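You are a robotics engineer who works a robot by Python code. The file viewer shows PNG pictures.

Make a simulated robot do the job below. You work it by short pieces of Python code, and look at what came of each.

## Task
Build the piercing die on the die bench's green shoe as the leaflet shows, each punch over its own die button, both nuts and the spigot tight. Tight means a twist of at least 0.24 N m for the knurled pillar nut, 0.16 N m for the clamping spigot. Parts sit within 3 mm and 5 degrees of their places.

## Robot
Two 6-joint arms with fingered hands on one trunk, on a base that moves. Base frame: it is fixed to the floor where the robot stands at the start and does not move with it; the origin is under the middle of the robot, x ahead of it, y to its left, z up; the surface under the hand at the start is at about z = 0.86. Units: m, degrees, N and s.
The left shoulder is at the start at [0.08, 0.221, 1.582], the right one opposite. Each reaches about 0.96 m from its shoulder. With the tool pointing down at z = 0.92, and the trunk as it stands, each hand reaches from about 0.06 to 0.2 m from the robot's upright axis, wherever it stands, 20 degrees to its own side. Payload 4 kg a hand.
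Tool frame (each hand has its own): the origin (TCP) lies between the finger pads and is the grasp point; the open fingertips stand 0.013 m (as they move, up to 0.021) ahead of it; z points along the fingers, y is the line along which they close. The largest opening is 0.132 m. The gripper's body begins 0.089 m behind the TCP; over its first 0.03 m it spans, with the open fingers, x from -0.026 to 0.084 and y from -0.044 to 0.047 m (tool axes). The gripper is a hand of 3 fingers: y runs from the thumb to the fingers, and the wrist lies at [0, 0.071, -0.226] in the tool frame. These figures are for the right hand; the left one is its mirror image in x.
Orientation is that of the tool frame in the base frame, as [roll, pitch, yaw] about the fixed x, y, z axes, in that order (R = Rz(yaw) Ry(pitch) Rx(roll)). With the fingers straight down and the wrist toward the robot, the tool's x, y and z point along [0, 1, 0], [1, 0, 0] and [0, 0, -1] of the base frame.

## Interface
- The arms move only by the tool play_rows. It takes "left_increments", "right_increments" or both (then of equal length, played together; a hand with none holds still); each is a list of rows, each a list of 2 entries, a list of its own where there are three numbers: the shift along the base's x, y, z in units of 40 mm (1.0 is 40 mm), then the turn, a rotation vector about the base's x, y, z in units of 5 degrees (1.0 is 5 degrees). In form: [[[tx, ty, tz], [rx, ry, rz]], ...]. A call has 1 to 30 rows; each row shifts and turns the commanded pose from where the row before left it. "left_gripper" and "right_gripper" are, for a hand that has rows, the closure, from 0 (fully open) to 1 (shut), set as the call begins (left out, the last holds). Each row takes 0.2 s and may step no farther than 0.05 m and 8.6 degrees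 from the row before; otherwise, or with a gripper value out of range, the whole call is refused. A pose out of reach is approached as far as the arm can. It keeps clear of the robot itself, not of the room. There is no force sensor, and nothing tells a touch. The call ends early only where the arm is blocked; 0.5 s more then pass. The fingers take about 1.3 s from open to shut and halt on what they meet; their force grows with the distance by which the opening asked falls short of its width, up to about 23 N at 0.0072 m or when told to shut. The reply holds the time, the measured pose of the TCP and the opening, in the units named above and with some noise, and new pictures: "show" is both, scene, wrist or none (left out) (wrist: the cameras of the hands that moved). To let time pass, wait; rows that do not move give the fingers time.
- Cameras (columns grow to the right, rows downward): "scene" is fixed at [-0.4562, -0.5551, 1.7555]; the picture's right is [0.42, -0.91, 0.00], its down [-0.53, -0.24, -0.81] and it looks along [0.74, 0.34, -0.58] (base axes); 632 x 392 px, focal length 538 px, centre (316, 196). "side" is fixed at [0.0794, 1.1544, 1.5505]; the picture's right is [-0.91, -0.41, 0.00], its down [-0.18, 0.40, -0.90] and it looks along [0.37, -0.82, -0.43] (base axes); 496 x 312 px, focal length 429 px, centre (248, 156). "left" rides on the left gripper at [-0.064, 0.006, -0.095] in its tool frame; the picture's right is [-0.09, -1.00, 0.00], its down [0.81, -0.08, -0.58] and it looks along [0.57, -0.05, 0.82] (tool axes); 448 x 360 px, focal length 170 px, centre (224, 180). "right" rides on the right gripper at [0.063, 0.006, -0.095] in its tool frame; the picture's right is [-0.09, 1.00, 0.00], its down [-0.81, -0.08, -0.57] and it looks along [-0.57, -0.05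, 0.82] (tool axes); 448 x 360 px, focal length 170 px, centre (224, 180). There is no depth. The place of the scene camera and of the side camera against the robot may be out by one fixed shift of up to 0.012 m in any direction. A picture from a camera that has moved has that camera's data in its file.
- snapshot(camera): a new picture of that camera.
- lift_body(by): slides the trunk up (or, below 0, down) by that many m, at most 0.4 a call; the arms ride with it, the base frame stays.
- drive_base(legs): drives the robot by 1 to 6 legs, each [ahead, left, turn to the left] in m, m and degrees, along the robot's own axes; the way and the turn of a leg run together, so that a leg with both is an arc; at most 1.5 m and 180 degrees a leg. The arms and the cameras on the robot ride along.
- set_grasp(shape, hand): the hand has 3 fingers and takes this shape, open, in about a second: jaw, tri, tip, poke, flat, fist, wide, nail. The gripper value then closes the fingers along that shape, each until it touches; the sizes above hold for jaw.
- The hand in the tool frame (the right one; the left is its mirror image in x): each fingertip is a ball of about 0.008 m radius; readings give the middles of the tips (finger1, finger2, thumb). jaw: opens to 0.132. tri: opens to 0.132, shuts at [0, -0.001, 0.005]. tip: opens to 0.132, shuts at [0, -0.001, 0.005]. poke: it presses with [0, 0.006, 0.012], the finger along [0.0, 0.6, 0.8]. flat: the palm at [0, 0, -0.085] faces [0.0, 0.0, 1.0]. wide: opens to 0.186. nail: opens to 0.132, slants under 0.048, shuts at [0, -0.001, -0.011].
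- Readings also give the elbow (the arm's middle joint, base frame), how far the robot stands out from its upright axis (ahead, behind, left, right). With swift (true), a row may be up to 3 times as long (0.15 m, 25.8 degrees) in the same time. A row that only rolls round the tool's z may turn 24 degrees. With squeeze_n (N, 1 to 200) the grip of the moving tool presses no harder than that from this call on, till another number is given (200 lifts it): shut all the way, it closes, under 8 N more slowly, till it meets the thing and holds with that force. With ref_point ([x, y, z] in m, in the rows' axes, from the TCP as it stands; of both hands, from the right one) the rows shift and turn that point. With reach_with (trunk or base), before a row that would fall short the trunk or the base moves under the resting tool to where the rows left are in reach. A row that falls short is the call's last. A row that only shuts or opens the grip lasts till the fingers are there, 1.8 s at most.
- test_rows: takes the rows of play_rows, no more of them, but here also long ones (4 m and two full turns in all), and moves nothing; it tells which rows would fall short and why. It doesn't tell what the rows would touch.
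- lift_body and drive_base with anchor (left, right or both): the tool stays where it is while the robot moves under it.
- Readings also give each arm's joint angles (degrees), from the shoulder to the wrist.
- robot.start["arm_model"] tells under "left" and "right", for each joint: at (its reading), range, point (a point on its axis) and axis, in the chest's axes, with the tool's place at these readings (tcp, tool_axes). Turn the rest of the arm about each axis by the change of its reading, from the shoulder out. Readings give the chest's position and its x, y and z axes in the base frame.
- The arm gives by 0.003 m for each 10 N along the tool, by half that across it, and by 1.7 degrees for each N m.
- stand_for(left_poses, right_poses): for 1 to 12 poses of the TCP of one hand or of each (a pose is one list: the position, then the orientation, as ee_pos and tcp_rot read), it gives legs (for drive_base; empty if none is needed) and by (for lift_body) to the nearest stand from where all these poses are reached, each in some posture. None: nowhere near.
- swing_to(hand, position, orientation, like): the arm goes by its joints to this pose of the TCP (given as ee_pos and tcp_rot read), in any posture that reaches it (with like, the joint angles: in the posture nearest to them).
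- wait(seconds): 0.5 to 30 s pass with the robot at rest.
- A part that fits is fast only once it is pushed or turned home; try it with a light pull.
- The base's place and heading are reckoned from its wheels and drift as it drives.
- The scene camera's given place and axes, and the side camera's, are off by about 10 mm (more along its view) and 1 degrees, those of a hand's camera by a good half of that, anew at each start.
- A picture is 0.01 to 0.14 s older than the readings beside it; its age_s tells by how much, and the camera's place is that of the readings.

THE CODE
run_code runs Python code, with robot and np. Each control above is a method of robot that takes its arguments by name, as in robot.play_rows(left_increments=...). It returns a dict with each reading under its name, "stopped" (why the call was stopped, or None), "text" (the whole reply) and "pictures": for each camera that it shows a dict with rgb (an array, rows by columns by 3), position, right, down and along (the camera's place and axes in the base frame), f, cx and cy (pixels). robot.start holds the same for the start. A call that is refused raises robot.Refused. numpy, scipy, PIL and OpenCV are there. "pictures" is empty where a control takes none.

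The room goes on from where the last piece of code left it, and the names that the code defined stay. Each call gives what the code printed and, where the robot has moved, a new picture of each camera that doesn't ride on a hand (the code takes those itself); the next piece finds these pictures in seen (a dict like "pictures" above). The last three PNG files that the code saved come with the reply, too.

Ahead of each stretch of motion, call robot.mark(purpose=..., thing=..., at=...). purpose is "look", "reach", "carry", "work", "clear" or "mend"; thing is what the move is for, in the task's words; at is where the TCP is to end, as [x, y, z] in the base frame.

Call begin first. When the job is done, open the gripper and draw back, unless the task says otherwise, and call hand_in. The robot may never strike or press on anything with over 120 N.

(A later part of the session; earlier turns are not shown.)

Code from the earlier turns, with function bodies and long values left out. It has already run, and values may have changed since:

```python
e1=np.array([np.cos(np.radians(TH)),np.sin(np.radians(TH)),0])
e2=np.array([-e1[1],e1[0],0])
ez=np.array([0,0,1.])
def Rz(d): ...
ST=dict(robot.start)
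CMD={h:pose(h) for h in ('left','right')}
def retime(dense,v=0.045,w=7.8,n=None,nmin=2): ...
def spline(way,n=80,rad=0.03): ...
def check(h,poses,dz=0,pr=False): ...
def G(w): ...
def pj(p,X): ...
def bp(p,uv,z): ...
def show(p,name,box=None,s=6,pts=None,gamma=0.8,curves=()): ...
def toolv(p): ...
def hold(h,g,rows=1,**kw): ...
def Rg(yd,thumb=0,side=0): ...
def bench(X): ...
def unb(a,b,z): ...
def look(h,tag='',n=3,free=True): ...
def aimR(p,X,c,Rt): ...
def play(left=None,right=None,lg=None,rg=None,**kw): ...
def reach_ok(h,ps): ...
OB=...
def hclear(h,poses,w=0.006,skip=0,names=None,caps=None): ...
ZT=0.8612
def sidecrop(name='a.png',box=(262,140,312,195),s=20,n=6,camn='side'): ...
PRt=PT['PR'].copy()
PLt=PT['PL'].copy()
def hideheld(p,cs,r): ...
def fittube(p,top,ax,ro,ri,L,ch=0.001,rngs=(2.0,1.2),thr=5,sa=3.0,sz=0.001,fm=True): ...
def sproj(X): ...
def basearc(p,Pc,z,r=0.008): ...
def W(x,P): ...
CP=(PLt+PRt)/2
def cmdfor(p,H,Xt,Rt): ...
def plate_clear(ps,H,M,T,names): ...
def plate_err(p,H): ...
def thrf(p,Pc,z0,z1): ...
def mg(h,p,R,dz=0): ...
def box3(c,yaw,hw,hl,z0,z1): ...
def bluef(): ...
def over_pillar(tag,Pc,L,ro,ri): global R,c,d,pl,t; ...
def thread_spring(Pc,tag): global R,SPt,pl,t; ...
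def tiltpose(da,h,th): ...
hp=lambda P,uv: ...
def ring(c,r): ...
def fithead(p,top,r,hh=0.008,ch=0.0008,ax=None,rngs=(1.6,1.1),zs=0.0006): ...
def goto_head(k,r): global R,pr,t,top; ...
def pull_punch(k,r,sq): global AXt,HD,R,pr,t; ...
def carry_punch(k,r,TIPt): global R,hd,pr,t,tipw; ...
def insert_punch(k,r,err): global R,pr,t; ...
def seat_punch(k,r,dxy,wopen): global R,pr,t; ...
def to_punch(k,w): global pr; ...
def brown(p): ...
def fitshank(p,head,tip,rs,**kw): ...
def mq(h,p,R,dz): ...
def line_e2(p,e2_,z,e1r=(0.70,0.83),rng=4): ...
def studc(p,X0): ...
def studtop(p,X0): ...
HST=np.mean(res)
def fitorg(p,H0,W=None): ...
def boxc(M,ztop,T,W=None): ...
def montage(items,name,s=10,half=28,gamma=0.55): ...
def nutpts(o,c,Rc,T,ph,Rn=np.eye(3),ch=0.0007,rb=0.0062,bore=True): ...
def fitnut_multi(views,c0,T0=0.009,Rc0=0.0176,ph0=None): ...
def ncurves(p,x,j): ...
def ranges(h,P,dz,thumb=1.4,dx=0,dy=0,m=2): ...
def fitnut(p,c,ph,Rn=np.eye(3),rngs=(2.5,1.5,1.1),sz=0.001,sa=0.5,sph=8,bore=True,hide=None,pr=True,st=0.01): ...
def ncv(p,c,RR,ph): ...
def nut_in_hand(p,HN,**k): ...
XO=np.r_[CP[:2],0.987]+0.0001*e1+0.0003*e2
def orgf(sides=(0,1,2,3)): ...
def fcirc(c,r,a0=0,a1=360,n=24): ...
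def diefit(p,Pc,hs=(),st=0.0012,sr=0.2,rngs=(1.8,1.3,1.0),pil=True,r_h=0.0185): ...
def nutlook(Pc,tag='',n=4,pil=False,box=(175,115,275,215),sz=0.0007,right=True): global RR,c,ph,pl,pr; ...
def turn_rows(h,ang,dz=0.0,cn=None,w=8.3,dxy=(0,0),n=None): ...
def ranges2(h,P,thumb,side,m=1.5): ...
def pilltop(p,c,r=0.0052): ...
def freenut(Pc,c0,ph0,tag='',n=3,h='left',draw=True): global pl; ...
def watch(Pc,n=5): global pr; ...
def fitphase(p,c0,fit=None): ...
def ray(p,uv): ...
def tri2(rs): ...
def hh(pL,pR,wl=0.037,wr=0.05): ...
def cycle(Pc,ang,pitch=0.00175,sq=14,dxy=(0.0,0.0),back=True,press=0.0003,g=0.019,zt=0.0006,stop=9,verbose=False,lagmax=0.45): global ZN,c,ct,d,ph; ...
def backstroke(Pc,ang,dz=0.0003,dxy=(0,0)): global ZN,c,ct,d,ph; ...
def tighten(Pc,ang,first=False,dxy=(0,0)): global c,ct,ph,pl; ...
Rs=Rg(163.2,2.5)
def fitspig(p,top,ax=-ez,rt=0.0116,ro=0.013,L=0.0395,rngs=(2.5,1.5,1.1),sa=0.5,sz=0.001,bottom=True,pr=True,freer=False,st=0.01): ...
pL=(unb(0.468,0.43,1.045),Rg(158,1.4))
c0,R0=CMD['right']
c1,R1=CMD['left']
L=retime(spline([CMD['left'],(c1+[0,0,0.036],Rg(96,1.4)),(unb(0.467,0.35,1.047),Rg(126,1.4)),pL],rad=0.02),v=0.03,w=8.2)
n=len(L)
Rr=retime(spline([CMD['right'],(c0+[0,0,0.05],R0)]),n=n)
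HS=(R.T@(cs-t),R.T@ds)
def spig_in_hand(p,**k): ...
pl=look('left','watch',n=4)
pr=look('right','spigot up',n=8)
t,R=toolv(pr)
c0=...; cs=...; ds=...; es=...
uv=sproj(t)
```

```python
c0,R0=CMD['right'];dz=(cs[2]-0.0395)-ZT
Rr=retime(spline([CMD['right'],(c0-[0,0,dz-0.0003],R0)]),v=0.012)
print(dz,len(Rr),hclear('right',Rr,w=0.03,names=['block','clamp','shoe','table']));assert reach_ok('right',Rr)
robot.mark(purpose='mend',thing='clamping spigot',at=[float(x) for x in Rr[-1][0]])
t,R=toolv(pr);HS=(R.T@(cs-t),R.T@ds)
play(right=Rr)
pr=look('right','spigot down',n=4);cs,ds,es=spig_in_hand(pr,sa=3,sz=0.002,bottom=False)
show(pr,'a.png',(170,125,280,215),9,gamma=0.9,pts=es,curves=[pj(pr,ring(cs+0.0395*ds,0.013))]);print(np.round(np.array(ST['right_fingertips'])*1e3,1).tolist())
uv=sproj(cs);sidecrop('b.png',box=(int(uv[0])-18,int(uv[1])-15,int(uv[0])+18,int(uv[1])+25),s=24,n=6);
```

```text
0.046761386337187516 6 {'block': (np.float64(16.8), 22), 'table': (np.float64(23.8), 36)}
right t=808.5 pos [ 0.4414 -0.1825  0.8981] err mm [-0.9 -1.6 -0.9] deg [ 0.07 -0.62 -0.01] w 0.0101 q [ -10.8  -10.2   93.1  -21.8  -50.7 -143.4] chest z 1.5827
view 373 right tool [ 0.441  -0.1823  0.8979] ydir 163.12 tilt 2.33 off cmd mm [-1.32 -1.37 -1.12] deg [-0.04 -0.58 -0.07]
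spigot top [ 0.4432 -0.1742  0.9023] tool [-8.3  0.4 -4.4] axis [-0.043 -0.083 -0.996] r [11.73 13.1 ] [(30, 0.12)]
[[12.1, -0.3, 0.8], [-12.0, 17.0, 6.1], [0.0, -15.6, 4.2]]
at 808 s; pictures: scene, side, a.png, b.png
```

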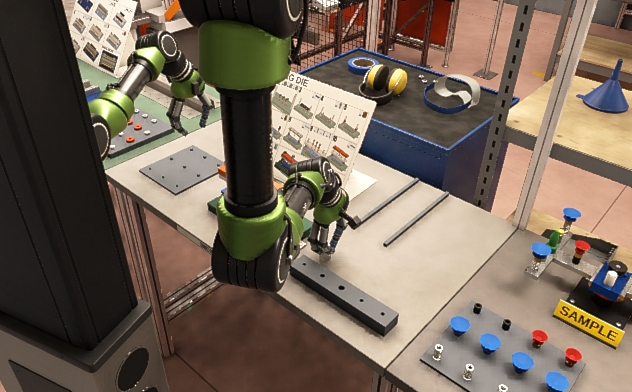

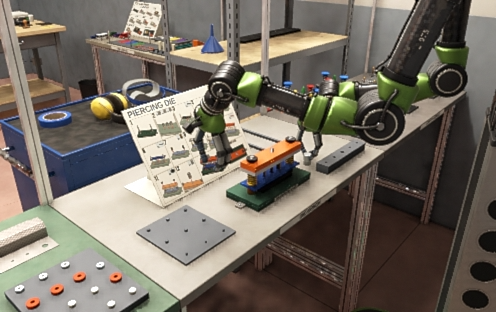

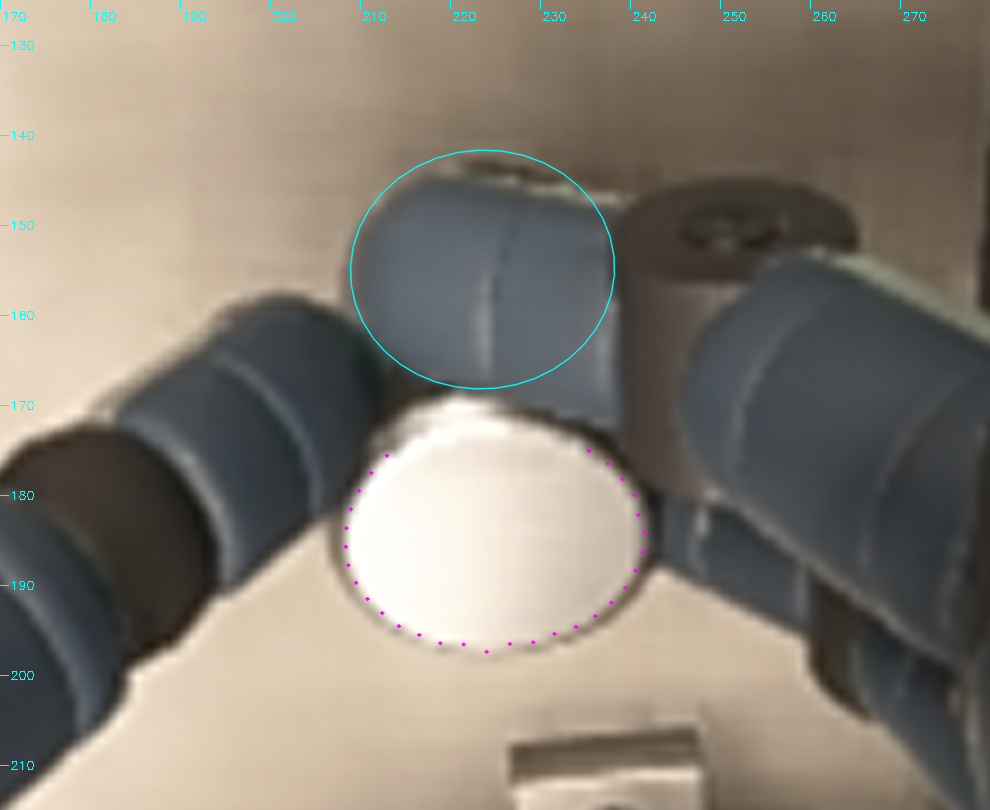

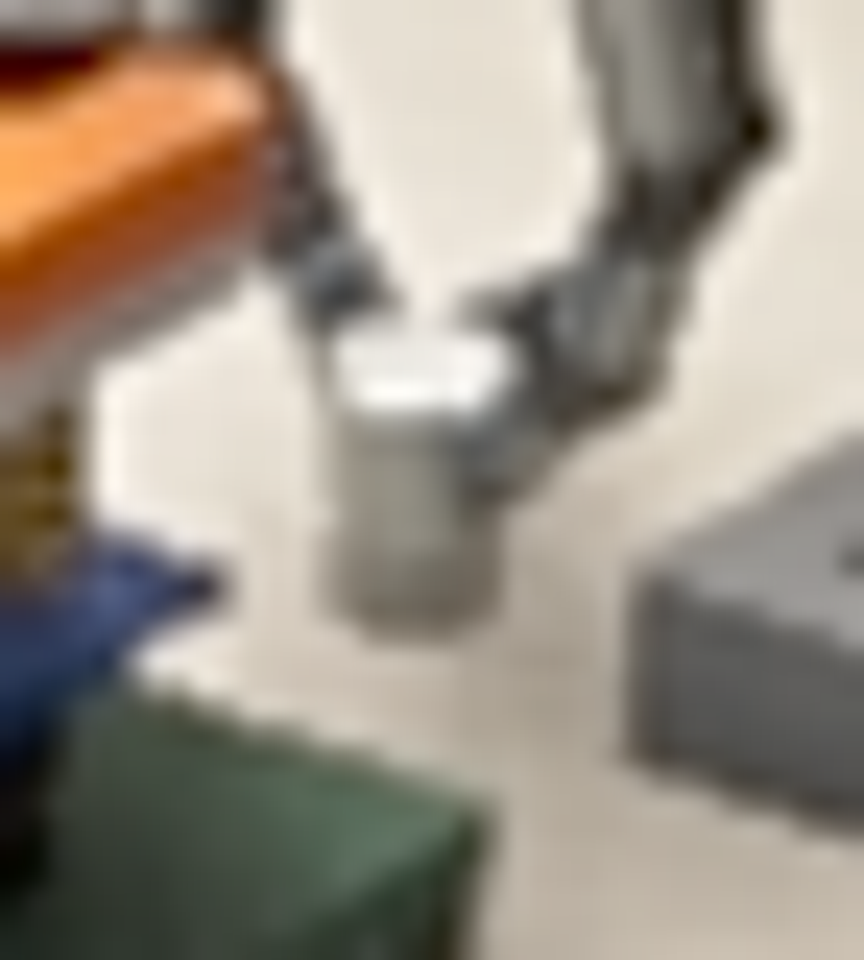

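```python
hold('right',G(0.033))
pr=look('right','spigot free',n=4);cs,ds,es=fitspig(pr,np.r_[cs[:2],0.9006],rt=0.01173,ro=0.0134,sa=0.5,sz=0.0007,rngs=(5,3,1.5,1.1))
show(pr,'a.png',(170,125,280,215),9,gamma=0.9,pts=es);print(np.round(np.array(ST['right_fingertips'])*1e3,1).tolist())
```

```text
right t=809.7 pos [ 0.4412 -0.1824  0.8985] err mm [-1.1 -1.5 -0.5] deg [ 0.04 -0.72  0.09] w 0.0326 q [ -10.8  -10.2   93.2  -21.8  -50.7 -143.5] chest z 1.5827
view 374 right tool [ 0.4409 -0.1822  0.8983] ydir 163.17 tilt 2.27 off cmd mm [-1.44 -1.27 -0.71] deg [-0.04 -0.64 -0.02]
spigot top [ 0.4431 -0.1748  0.9011] tool [-7.7  0.1 -2.8] axis [-0.013 -0.006 -1.   ] r [11.73 13.4 ] [(30, 0.11), (15, 0.09)]
[[12.3, 22.4, 5.2], [-12.1, 24.6, 5.6], [0.9, -25.7, 4.3]]
at 810 s; pictures: scene, side, a.png
```

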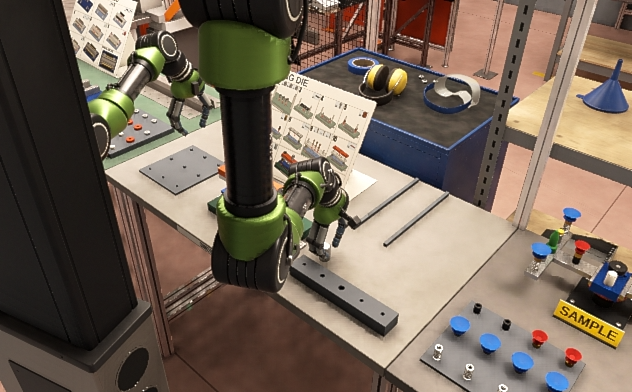

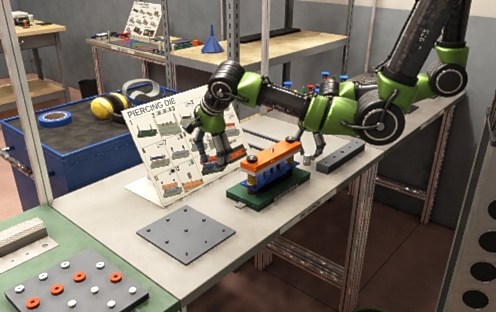

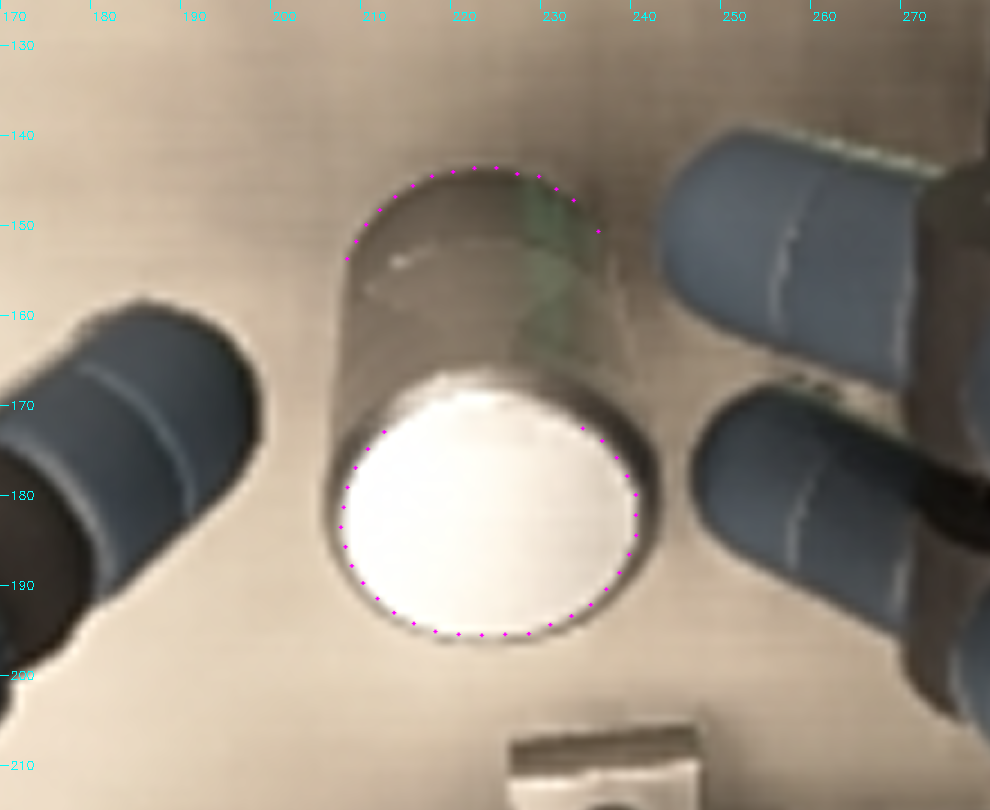

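```python
qr=aimR(pr,cs-[0,0,0.0118],[0.0002,0.002,0.0046],Rs);qr=(qr[0],CMD['right'][1]);print(qr[0]-CMD['right'][0])
robot.mark(purpose='mend',thing='clamping spigot',at=[float(x) for x in qr[0]])
play(right=retime(spline([CMD['right'],qr]),n=3))
pr=look('right','spigot at',n=3);cs,ds,es=fitspig(pr,cs,rt=0.01173,ro=0.0134,sa=0.5,sz=0.0007)
t,R=toolv(pr);ct=R.T@(cs-t)
if abs(ct[0])<0.0018 and abs(ct[1]-0.002)<0.002:
    hold('right',G(0.016),1,squeeze_n=12)
    pr=look('right','spigot held',n=4);cs,ds,es=fitspig(pr,cs,rt=0.01173,ro=0.0134,sa=2,sz=0.0007)
show(pr,'a.png',(170,125,280,215),9,gamma=0.9,pts=es);print(np.round(np.array(ST['right_fingertips'])*1e3,1).tolist())
```

```text
[ 0.0044  0.0069 -0.0045]
right t=810.7 pos [ 0.4465 -0.1741  0.8937] err mm [-0.2 -0.1 -0.8] deg [ 0.04 -0.72  0.09] w 0.0327 q [ -12.    -9.1   91.3  -22.8  -50.5 -141.6] chest z 1.5827
view 375 right tool [ 0.4465 -0.1738  0.8934] ydir 163.14 tilt 2.29 off cmd mm [-0.23  0.16 -1.1 ] deg [ 0.03 -0.64 -0.06]
spigot top [ 0.4438 -0.1741  0.901 ] tool [ 1.1  2.8 -7.5] axis [-0.015 -0.006 -1.   ] r [11.73 13.4 ] [(30, 0.12), (16, 0.11)]
right t=812.2 pos [ 0.4462 -0.1741  0.8932] err mm [-0.5 -0.1 -1.3] deg [ 0.04 -0.72  0.09] w 0.0211 q [ -12.    -9.1   91.2  -22.8  -50.4 -141.6] chest z 1.5827
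view 376 right tool [ 0.4463 -0.1738  0.8929] ydir 163.15 tilt 2.29 off cmd mm [-0.48  0.16 -1.6 ] deg [ 0.04 -0.64 -0.05]
spigot top [ 0.4448 -0.1744  0.901 ] tool [ 1.   1.6 -8.1] axis [ 0.002 -0.02  -1.   ] r [11.73 13.4 ] [(30, 0.08), (17, 0.16)]
[[11.5, 18.6, 4.2], [-12.6, 18.0, 5.3], [-0.6, -17.6, 3.2]]
at 812 s; pictures: scene, side, a.png
```

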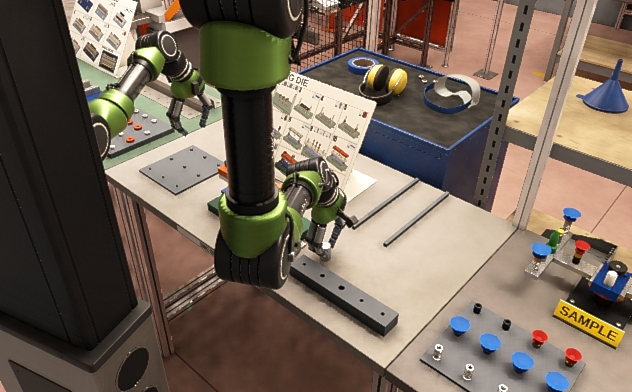

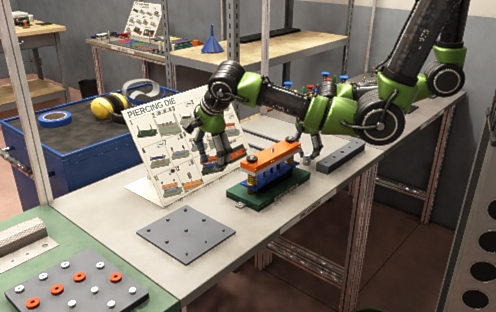

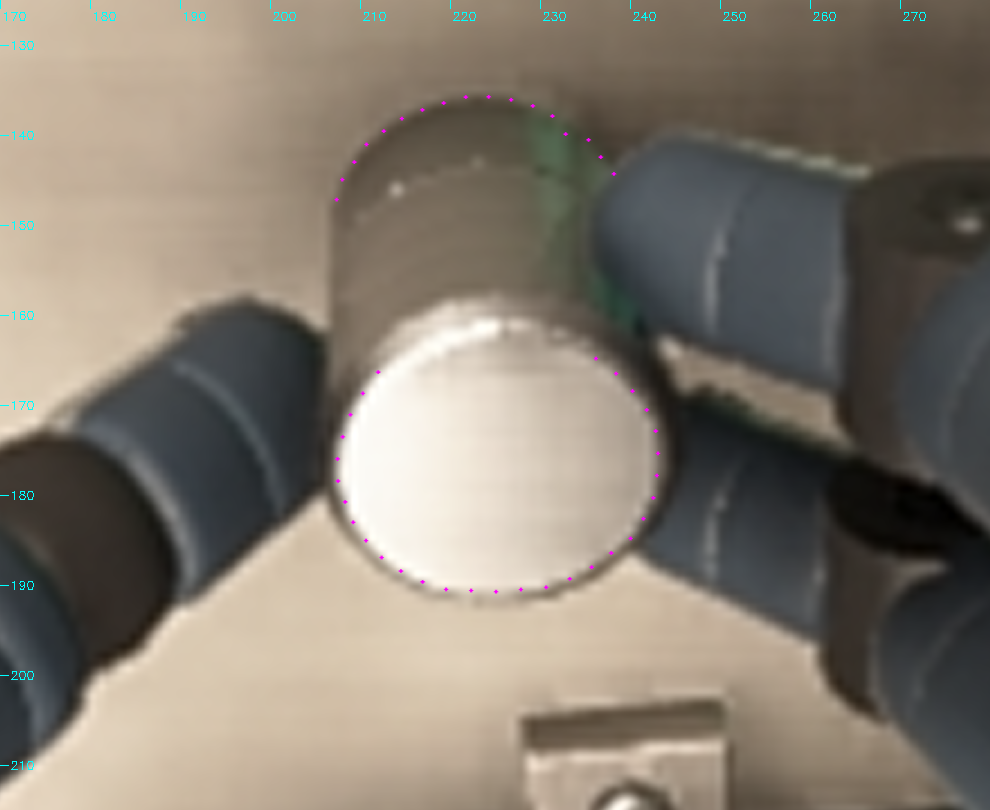

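```python
t,R=toolv(pr);HS=(R.T@(cs-t),R.T@ds)
c0,R0=CMD['right']
robot.mark(purpose='carry',thing='clamping spigot',at=[float(CP[0]),float(CP[1]),1.03])
play(right=[(c0+[0,0,z],R0) for z in(0.005,0.013,0.021,0.026)])
pr=look('right','spigot up',n=3);cs,ds,es=spig_in_hand(pr,sa=2,sz=0.001);print(np.round(np.array(ST['right_fingertips'])*1e3,1).tolist())
t,R=toolv(pr);ct=R.T@(cs-t);show(pr,'a.png',(170,125,280,215),9,gamma=0.9,pts=es)
ok=np.linalg.norm(ct-HS[0])<0.0015 and abs(ds[2])>0.998
print(ok)
if ok:
    HS=(ct,R.T@ds);Rt=Rg(199,2.5);Rt=Rz(199-163.2)@R0
    tr=np.r_[XO[:2],1.0505]-Rt@HS[0]+[0.0008,0.0012,0.001];c0=CMD['right'][0]
    way=[(unb(0.470,-0.025,1.045),Rz(3)@R0),(unb(0.467,0.06,1.072),Rz(14)@R0),(unb(0.465,0.165,1.066),Rz(33)@R0),(tr,Rt)]
    Rr=retime(spline([CMD['right']]+way,rad=0.03),v=0.032)
    cl=min(min(OB[n](a+b@(HS[0]+HS[1]*s))-0.013 for n in('orange','nutR','PR','stud','blue','white') for s in(0.02,0.0265)) for a,b in Rr)
    print(len(Rr),check('right',Rr),reach_ok('right',Rr),hclear('right',Rr,w=0.02,names=['orange','nutR','PR','stud','nutL','leaf']),cl)
```

```text
right t=813.5 pos [ 0.4433 -0.1759  0.9191] err mm [-3.4 -1.9 -1.4] deg [ 0.04 -0.72  0.09] w 0.0211 q [ -12.   -10.1   96.7  -21.5  -54.6 -143.8] chest z 1.5827
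view 377 right tool [ 0.4445 -0.1749  0.9195] ydir 163.22 tilt 2.27 off cmd mm [-2.23 -0.94 -1.05] deg [-0.02 -0.65  0.02]
spigot top [ 0.443  -0.1756  0.9281] tool [ 1.1  1.6 -8.5] axis [-0.003 -0.034 -0.999] r [11.73 13.1 ] [(30, 0.1), (16, 0.16)]
[[11.5, 18.6, 4.2], [-12.6, 18.0, 5.3], [-0.6, -17.6, 3.2]]
True
13 7.249059031878062 True {} 0.010017263822478596
at 813 s; pictures: scene, side, a.png
```

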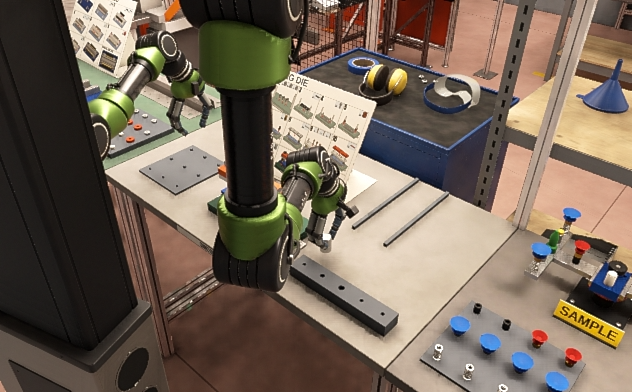

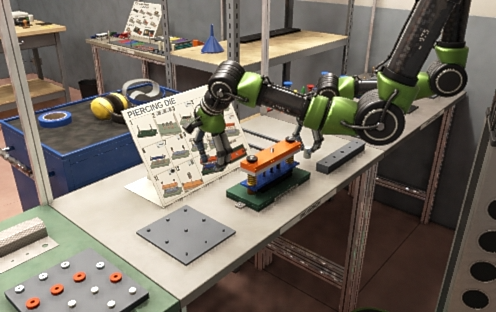

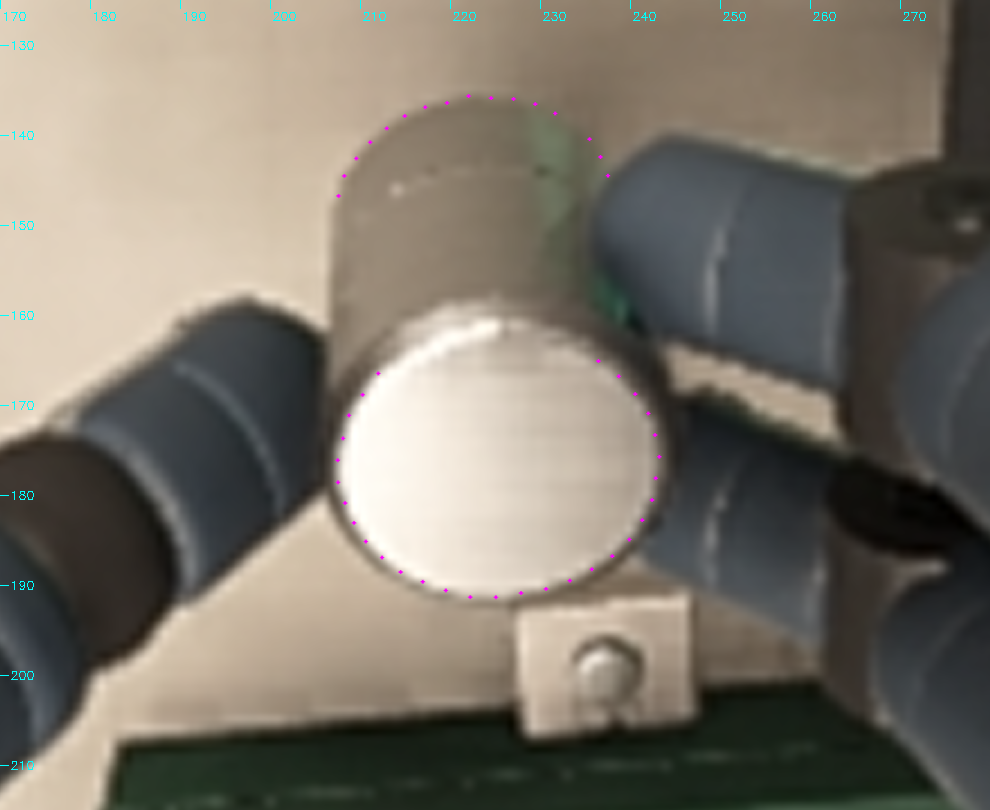

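```python
play(right=Rr)
def spiglook(tag='',n=4,sa=2,sz=0.0007,left=True,bottom=True):
    global pr,pl,cs,ds
    pr=look('right',tag,n=n);t,R=toolv(pr);top=t+R@HS[0];hs=[top-[0,0,z] for z in(0.002,0.013,0.025,0.037)]
    nuts=[np.r_[P[:2],z] for P in(PLt,PRt) for z in(0.994,)]
    e=diefit(pr,CP,hs+nuts,pil=False,r_h=0.017);cs,ds,es=spig_in_hand(pr,sa=sa,sz=sz,ro=0.0133,bottom=bottom);t,R=toolv(pr)
    print('top-stud (e1,e2) mm',np.round((bench(cs)-bench(XO))[:2]*1e3,2),'bottom',np.round((bench(cs+0.0395*ds)-bench(XO))[:2]*1e3,2),'tool-cmd',np.round((t-CMD['right'][0])*1e3,2))
    show(pr,'a.png',(170,105,280,205),9,gamma=0.9,pts=np.r_[e,es],curves=[pj(pr,ring(XO,0.006)),pj(pr,ring(XO+[0,0,HST],0.006))])
    if left:
        pl=look('left','watch',n=n);diefit(pl,CP,nuts+hs,pil=False,r_h=0.02);uv=pj(pl,(XO+[0,0,0.03])[None])[0].astype(int)
        show(pl,'b.png',(uv[0]-22,uv[1]-26,uv[0]+22,uv[1]+26),20,gamma=0.8,curves=[pj(pl,ring(cs,0.013)),pj(pl,ring(cs+0.0395*ds,0.013)),pj(pl,ring(XO+[0,0,HST],0.006))])
spiglook('over stud')
uv=sproj(XO+[0,0,0.03]);sidecrop('c.png',box=(int(uv[0])-18,int(uv[1])-22,int(uv[0])+18,int(uv[1])+20),s=24,n=8);
```

```text
right t=816.7 pos [0.4962 0.0413 1.0416] err mm [-2.3  0.4 -1.3] deg [ 0.51 -0.11 -0.21] w 0.0209 q [ -34.2    8.2   97.2  -10.   -69.2 -164.2] chest z 1.5816
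view 378 right tool [0.4964 0.0412 1.0413] ydir -161.22 tilt 2.59 off cmd mm [-2.03  0.35 -1.58] deg [ 0.5  -0.13 -0.23]
fitview d mm [-0.06 -0.87 -0.66] +- [0.35 0.46 0.3 ] deg [ 0.15 -0.04  0.03] | per feat (n,mean,med): [(71, -0.07, 0.14), (11, -0.14, 0.14), (4, -0.06, 0.06), (38, 0.19, 0.17), (2, 0.35, 0.35), (43, 0.12, 0.11)]
spigot top [0.4962 0.038  1.0495] tool [ 2.4  1.5 -8.7] axis [-0.013  0.018 -1.   ] r [11.73 13.3 ] [(30, 0.34), (14, 0.16)]
top-stud (e1,e2) mm [-0.59 -0.58] bottom [-1.3  -0.05] tool-cmd [-2.06 -0.27 -2.09]
view 379 left tool [0.5723 0.277  1.0439] ydir 158.14 tilt 1.46 off cmd mm [ 0.06  0.47 -1.1 ] deg [-0.15  0.12  0.14]
fitview d mm [ 0.73 -0.61  0.3 ] +- [0.65 0.51 0.58] deg [-0.11  0.12  0.01] | per feat (n,mean,med): [(82, 0.05, 0.12), (76, -0.28, 0.24), (34, 0.08, 0.13), (10, -0.09, 0.0), (69, -0.15, 0.37), (13, -0.12, 0.24), (67, 0.18, 0.38)]
at 817 s; pictures: scene, side, a.png, b.png, c.png
```

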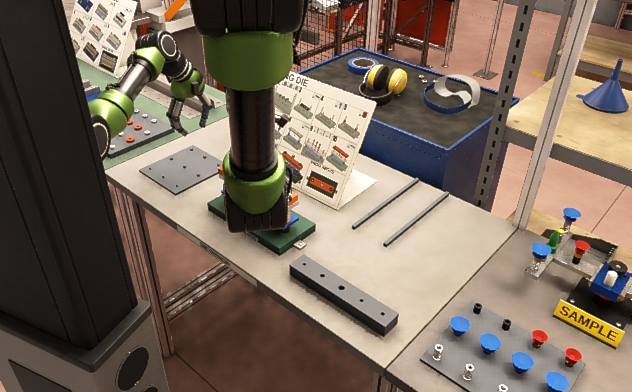

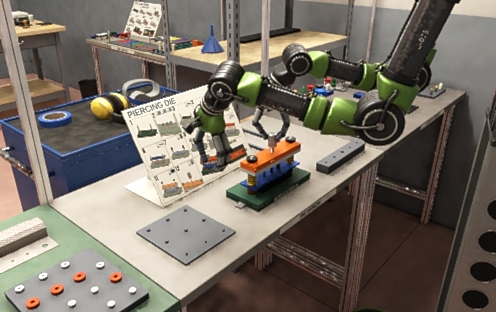

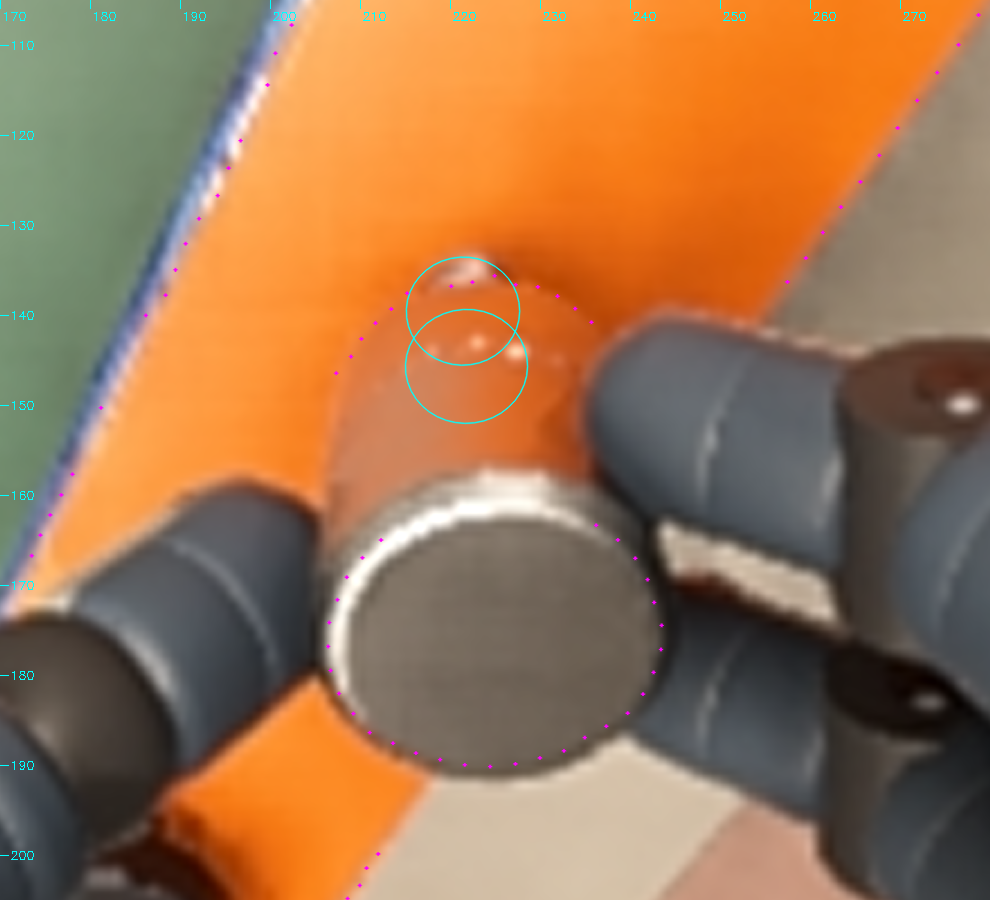

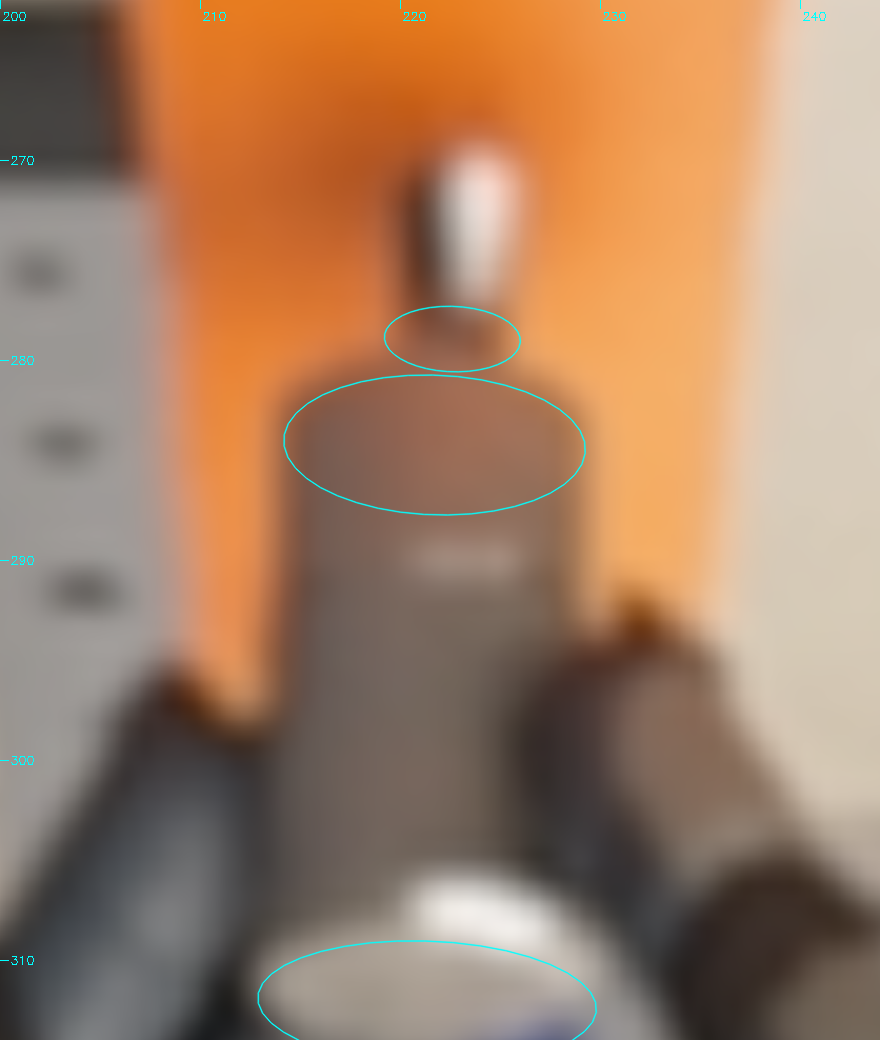

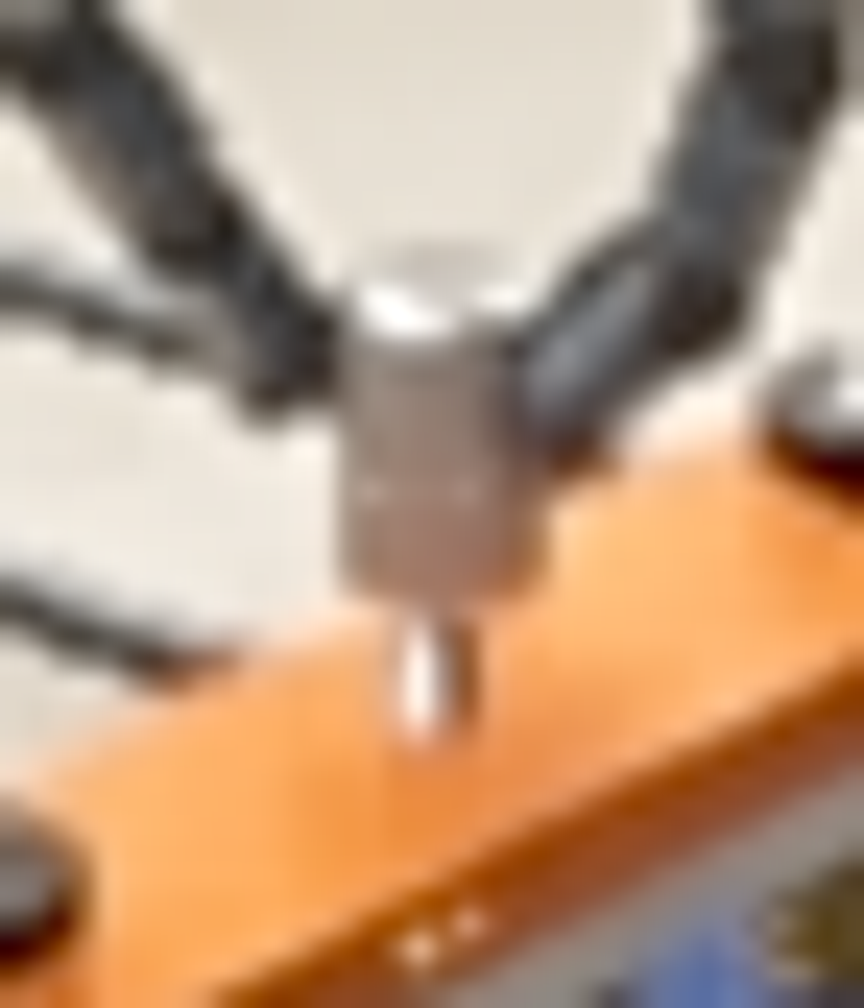

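```python
c0,R0=CMD['right'];d=0.0015*e1-0.0006*e2
play(right=[(c0+d*0.7+[0,0,-0.002],R0),(c0+d+[0,0,-0.0055],R0),(c0+d+[0,0,-0.0078],R0)])
def spigpos():
    t,R=toolv(pr);top=t+R@HS[0];print('by hand: top z %.4f'%top[2],'top-stud',np.round((bench(top)-bench(XO))[:2]*1e3,2),np.round(np.array(ST['right_fingertips'])*1e3,1).tolist());return top
spiglook('at stud');spigpos()
uv=sproj(XO+[0,0,0.03]);sidecrop('c.png',box=(int(uv[0])-18,int(uv[1])-22,int(uv[0])+18,int(uv[1])+20),s=24,n=8);
```

```text
right t=817.8 pos [0.4989 0.0405 1.0345] err mm [-0.8  0.6 -0.6] deg [ 0.45 -0.24 -0.31] w 0.0199 q [ -33.9    8.1   96.1   -9.9  -67.9 -164.1] chest z 1.5816
view 380 right tool [0.4991 0.0406 1.034 ] ydir -161.31 tilt 2.46 off cmd mm [-0.63  0.68 -1.13] deg [ 0.53 -0.26 -0.32]
fitview d mm [-0.9   0.16 -1.37] +- [0.34 0.8  0.32] deg [ 0.04 -0.    0.04] | per feat (n,mean,med): [(71, 0.02, 0.14), (9, 0.01, 0.13), (38, 0.25, 0.17), (2, 0.1, 0.19), (44, 0.03, 0.11)]
spigot top [0.4981 0.0378 1.0413] tool [ 2.8  1.4 -8.7] axis [-0.025 -0.003 -1.   ] r [11.73 13.3 ] [(29, 0.14), (16, 0.25)]
top-stud (e1,e2) mm [ 1.31 -0.16] bottom [ 0.38 -0.55] tool-cmd [-1.57  0.9  -2.46]
view 381 left tool [0.5725 0.2771 1.0439] ydir 158.14 tilt 1.47 off cmd mm [ 0.26  0.57 -1.15] deg [-0.15  0.12  0.14]
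fitview d mm [ 0.61 -0.8   0.32] +- [0.65 0.52 0.59] deg [-0.09  0.08 -0.  ] | per feat (n,mean,med): [(82, 0.08, 0.13), (76, -0.33, 0.37), (34, 0.1, 0.12), (10, -0.13, 0.06), (1, 0.77, 0.77), (63, -0.1, 0.49), (13, -0.07, 0.25), (67, 0.17, 0.26)]
by hand: top z 1.0412 top-stud [0.14 1.1 ] [[12.4, 16.2, 4.1], [-11.6, 14.4, 3.8], [-0.1, -16.7, 3.5]]
at 818 s; pictures: scene, side, a.png, b.png, c.png
```

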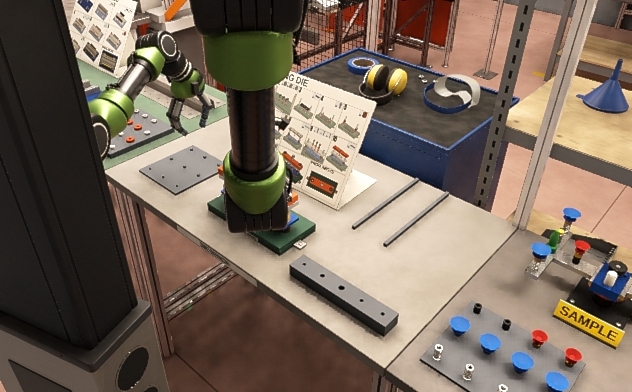

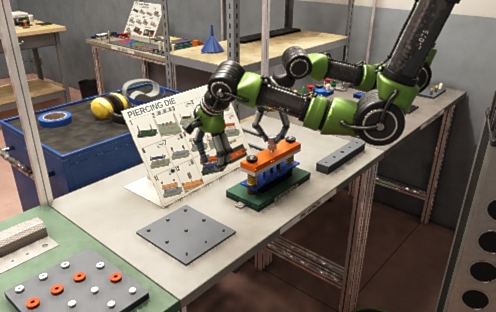

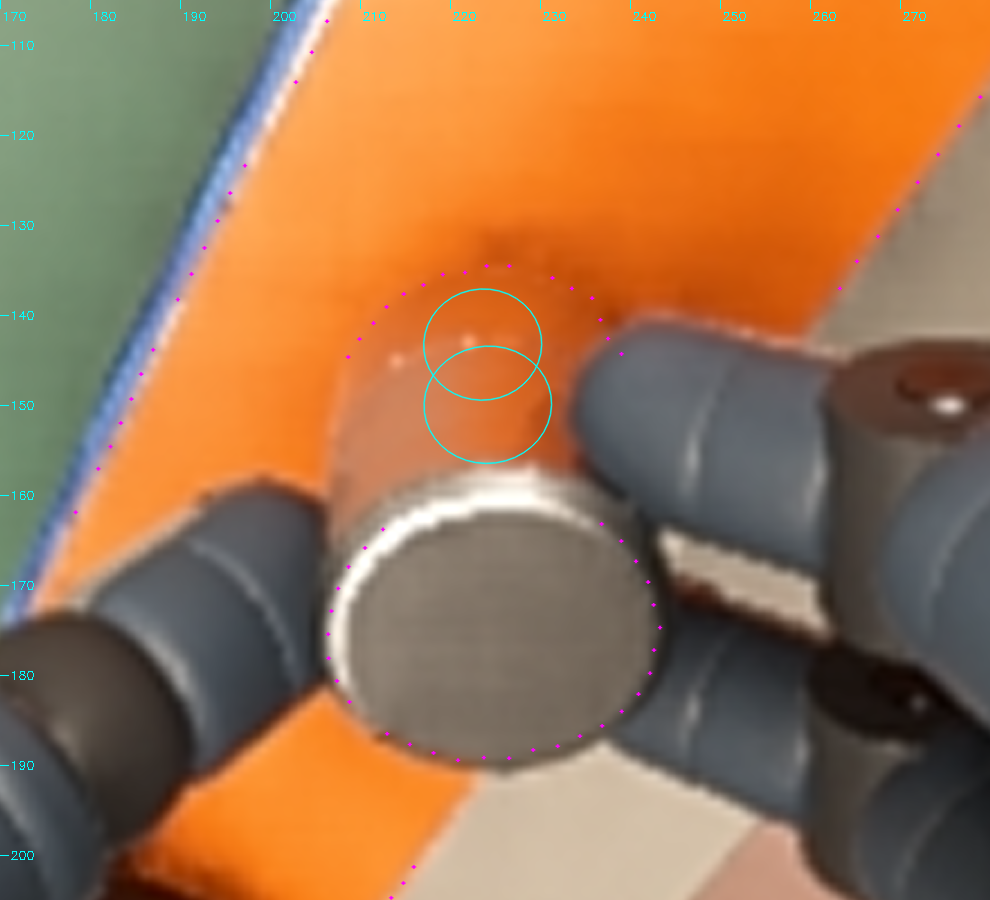

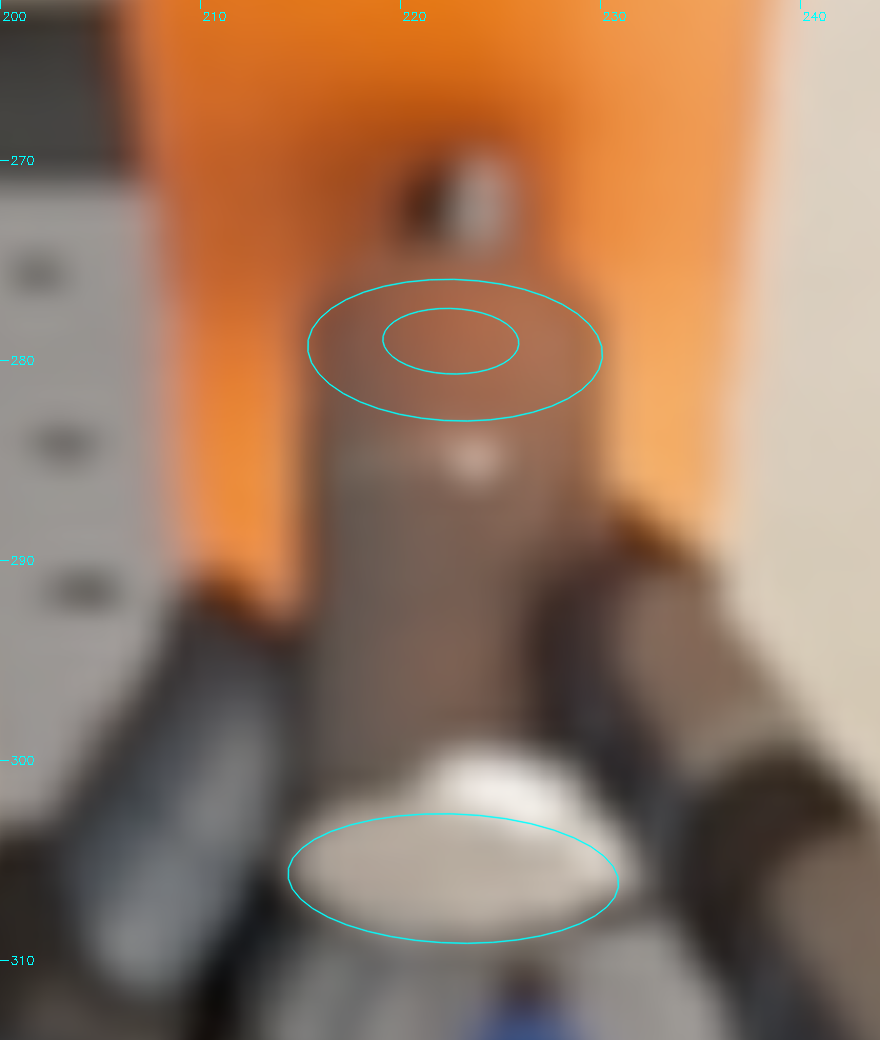

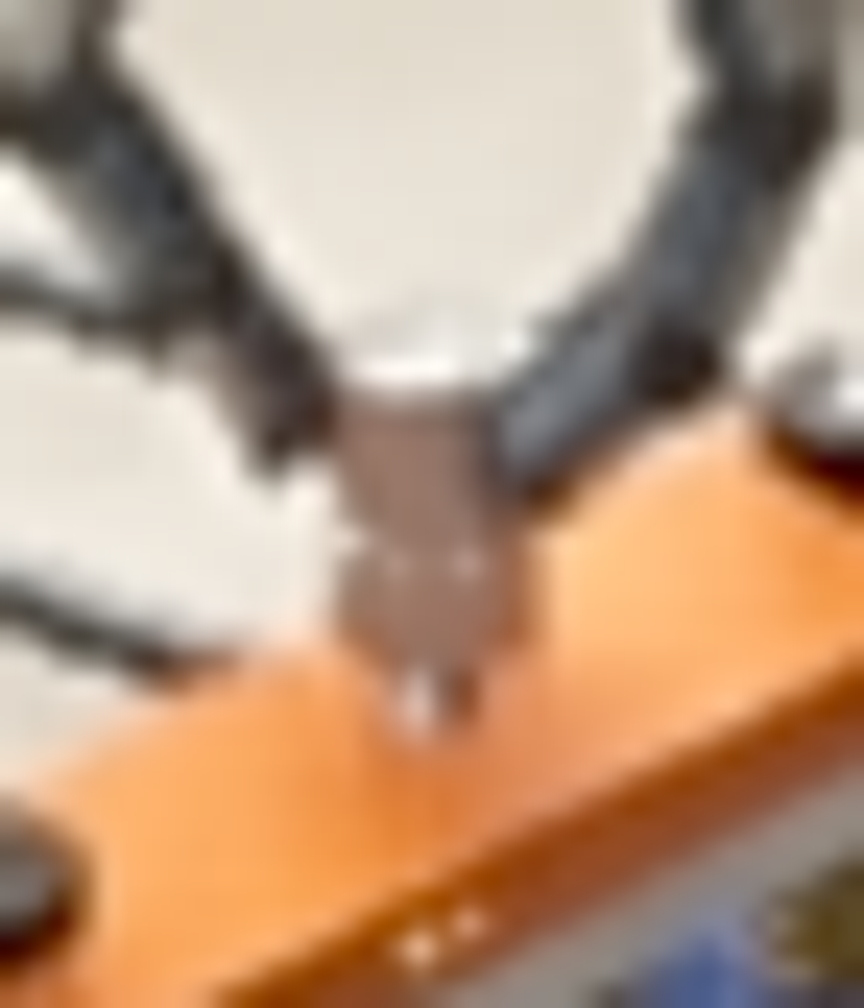

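```python
c0,R0=CMD['right']
play(right=[(c0+[0,0,-z],R0) for z in(0.0015,0.003,0.004)])
spiglook('on stud');spigpos()
```

```text
right t=819.1 pos [0.4982 0.0393 1.0302] err mm [-1.5 -0.6 -0.9] deg [ 0.45 -0.24 -0.31] w 0.0164 q [ -33.9    8.    95.6   -9.9  -67.3 -164.1] chest z 1.5816
view 382 right tool [0.4983 0.0398 1.0306] ydir -161.31 tilt 2.52 off cmd mm [-1.43 -0.12 -0.53] deg [ 0.53 -0.19 -0.32]
fitview d mm [-1.08 -0.97 -1.21] +- [0.32 0.44 0.28] deg [ 0.14 -0.1   0.05] | per feat (n,mean,med): [(71, -0.01, 0.12), (8, -0.21, 0.19), (3, -0.09, 0.05), (32, 0.33, 0.16), (2, 0.14, 0.14), (46, 0.16, 0.13)]
spigot top [0.497  0.0354 1.0372] tool [ 3.3  1.8 -7.6] axis [-0.005  0.017 -1.   ] r [11.73 13.3 ] [(22, 0.12), (11, 0.12)]
top-stud (e1,e2) mm [ 0.92 -2.82] bottom [ 0.53 -2.22] tool-cmd [-2.41 -0.87 -1.62]
view 383 left tool [0.5722 0.277  1.044 ] ydir 158.14 tilt 1.46 off cmd mm [ 0.01  0.42 -1.05] deg [-0.15  0.12  0.14]
fitview d mm [ 0.62 -0.58  0.29] +- [0.65 0.52 0.58] deg [-0.13  0.07 -0.03] | per feat (n,mean,med): [(82, 0.08, 0.12), (76, -0.28, 0.26), (35, 0.1, 0.11), (10, -0.11, 0.0), (62, -0.14, 0.38), (12, -0.11, 0.12), (66, 0.14, 0.36)]
by hand: top z 1.0381 top-stud [-0.16 -0.86] [[11.4, 15.1, 5.2], [-12.4, 14.5, 4.7], [-0.3, -16.0, 4.5]]
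at 819 s; pictures: scene, side, a.png, b.png
```

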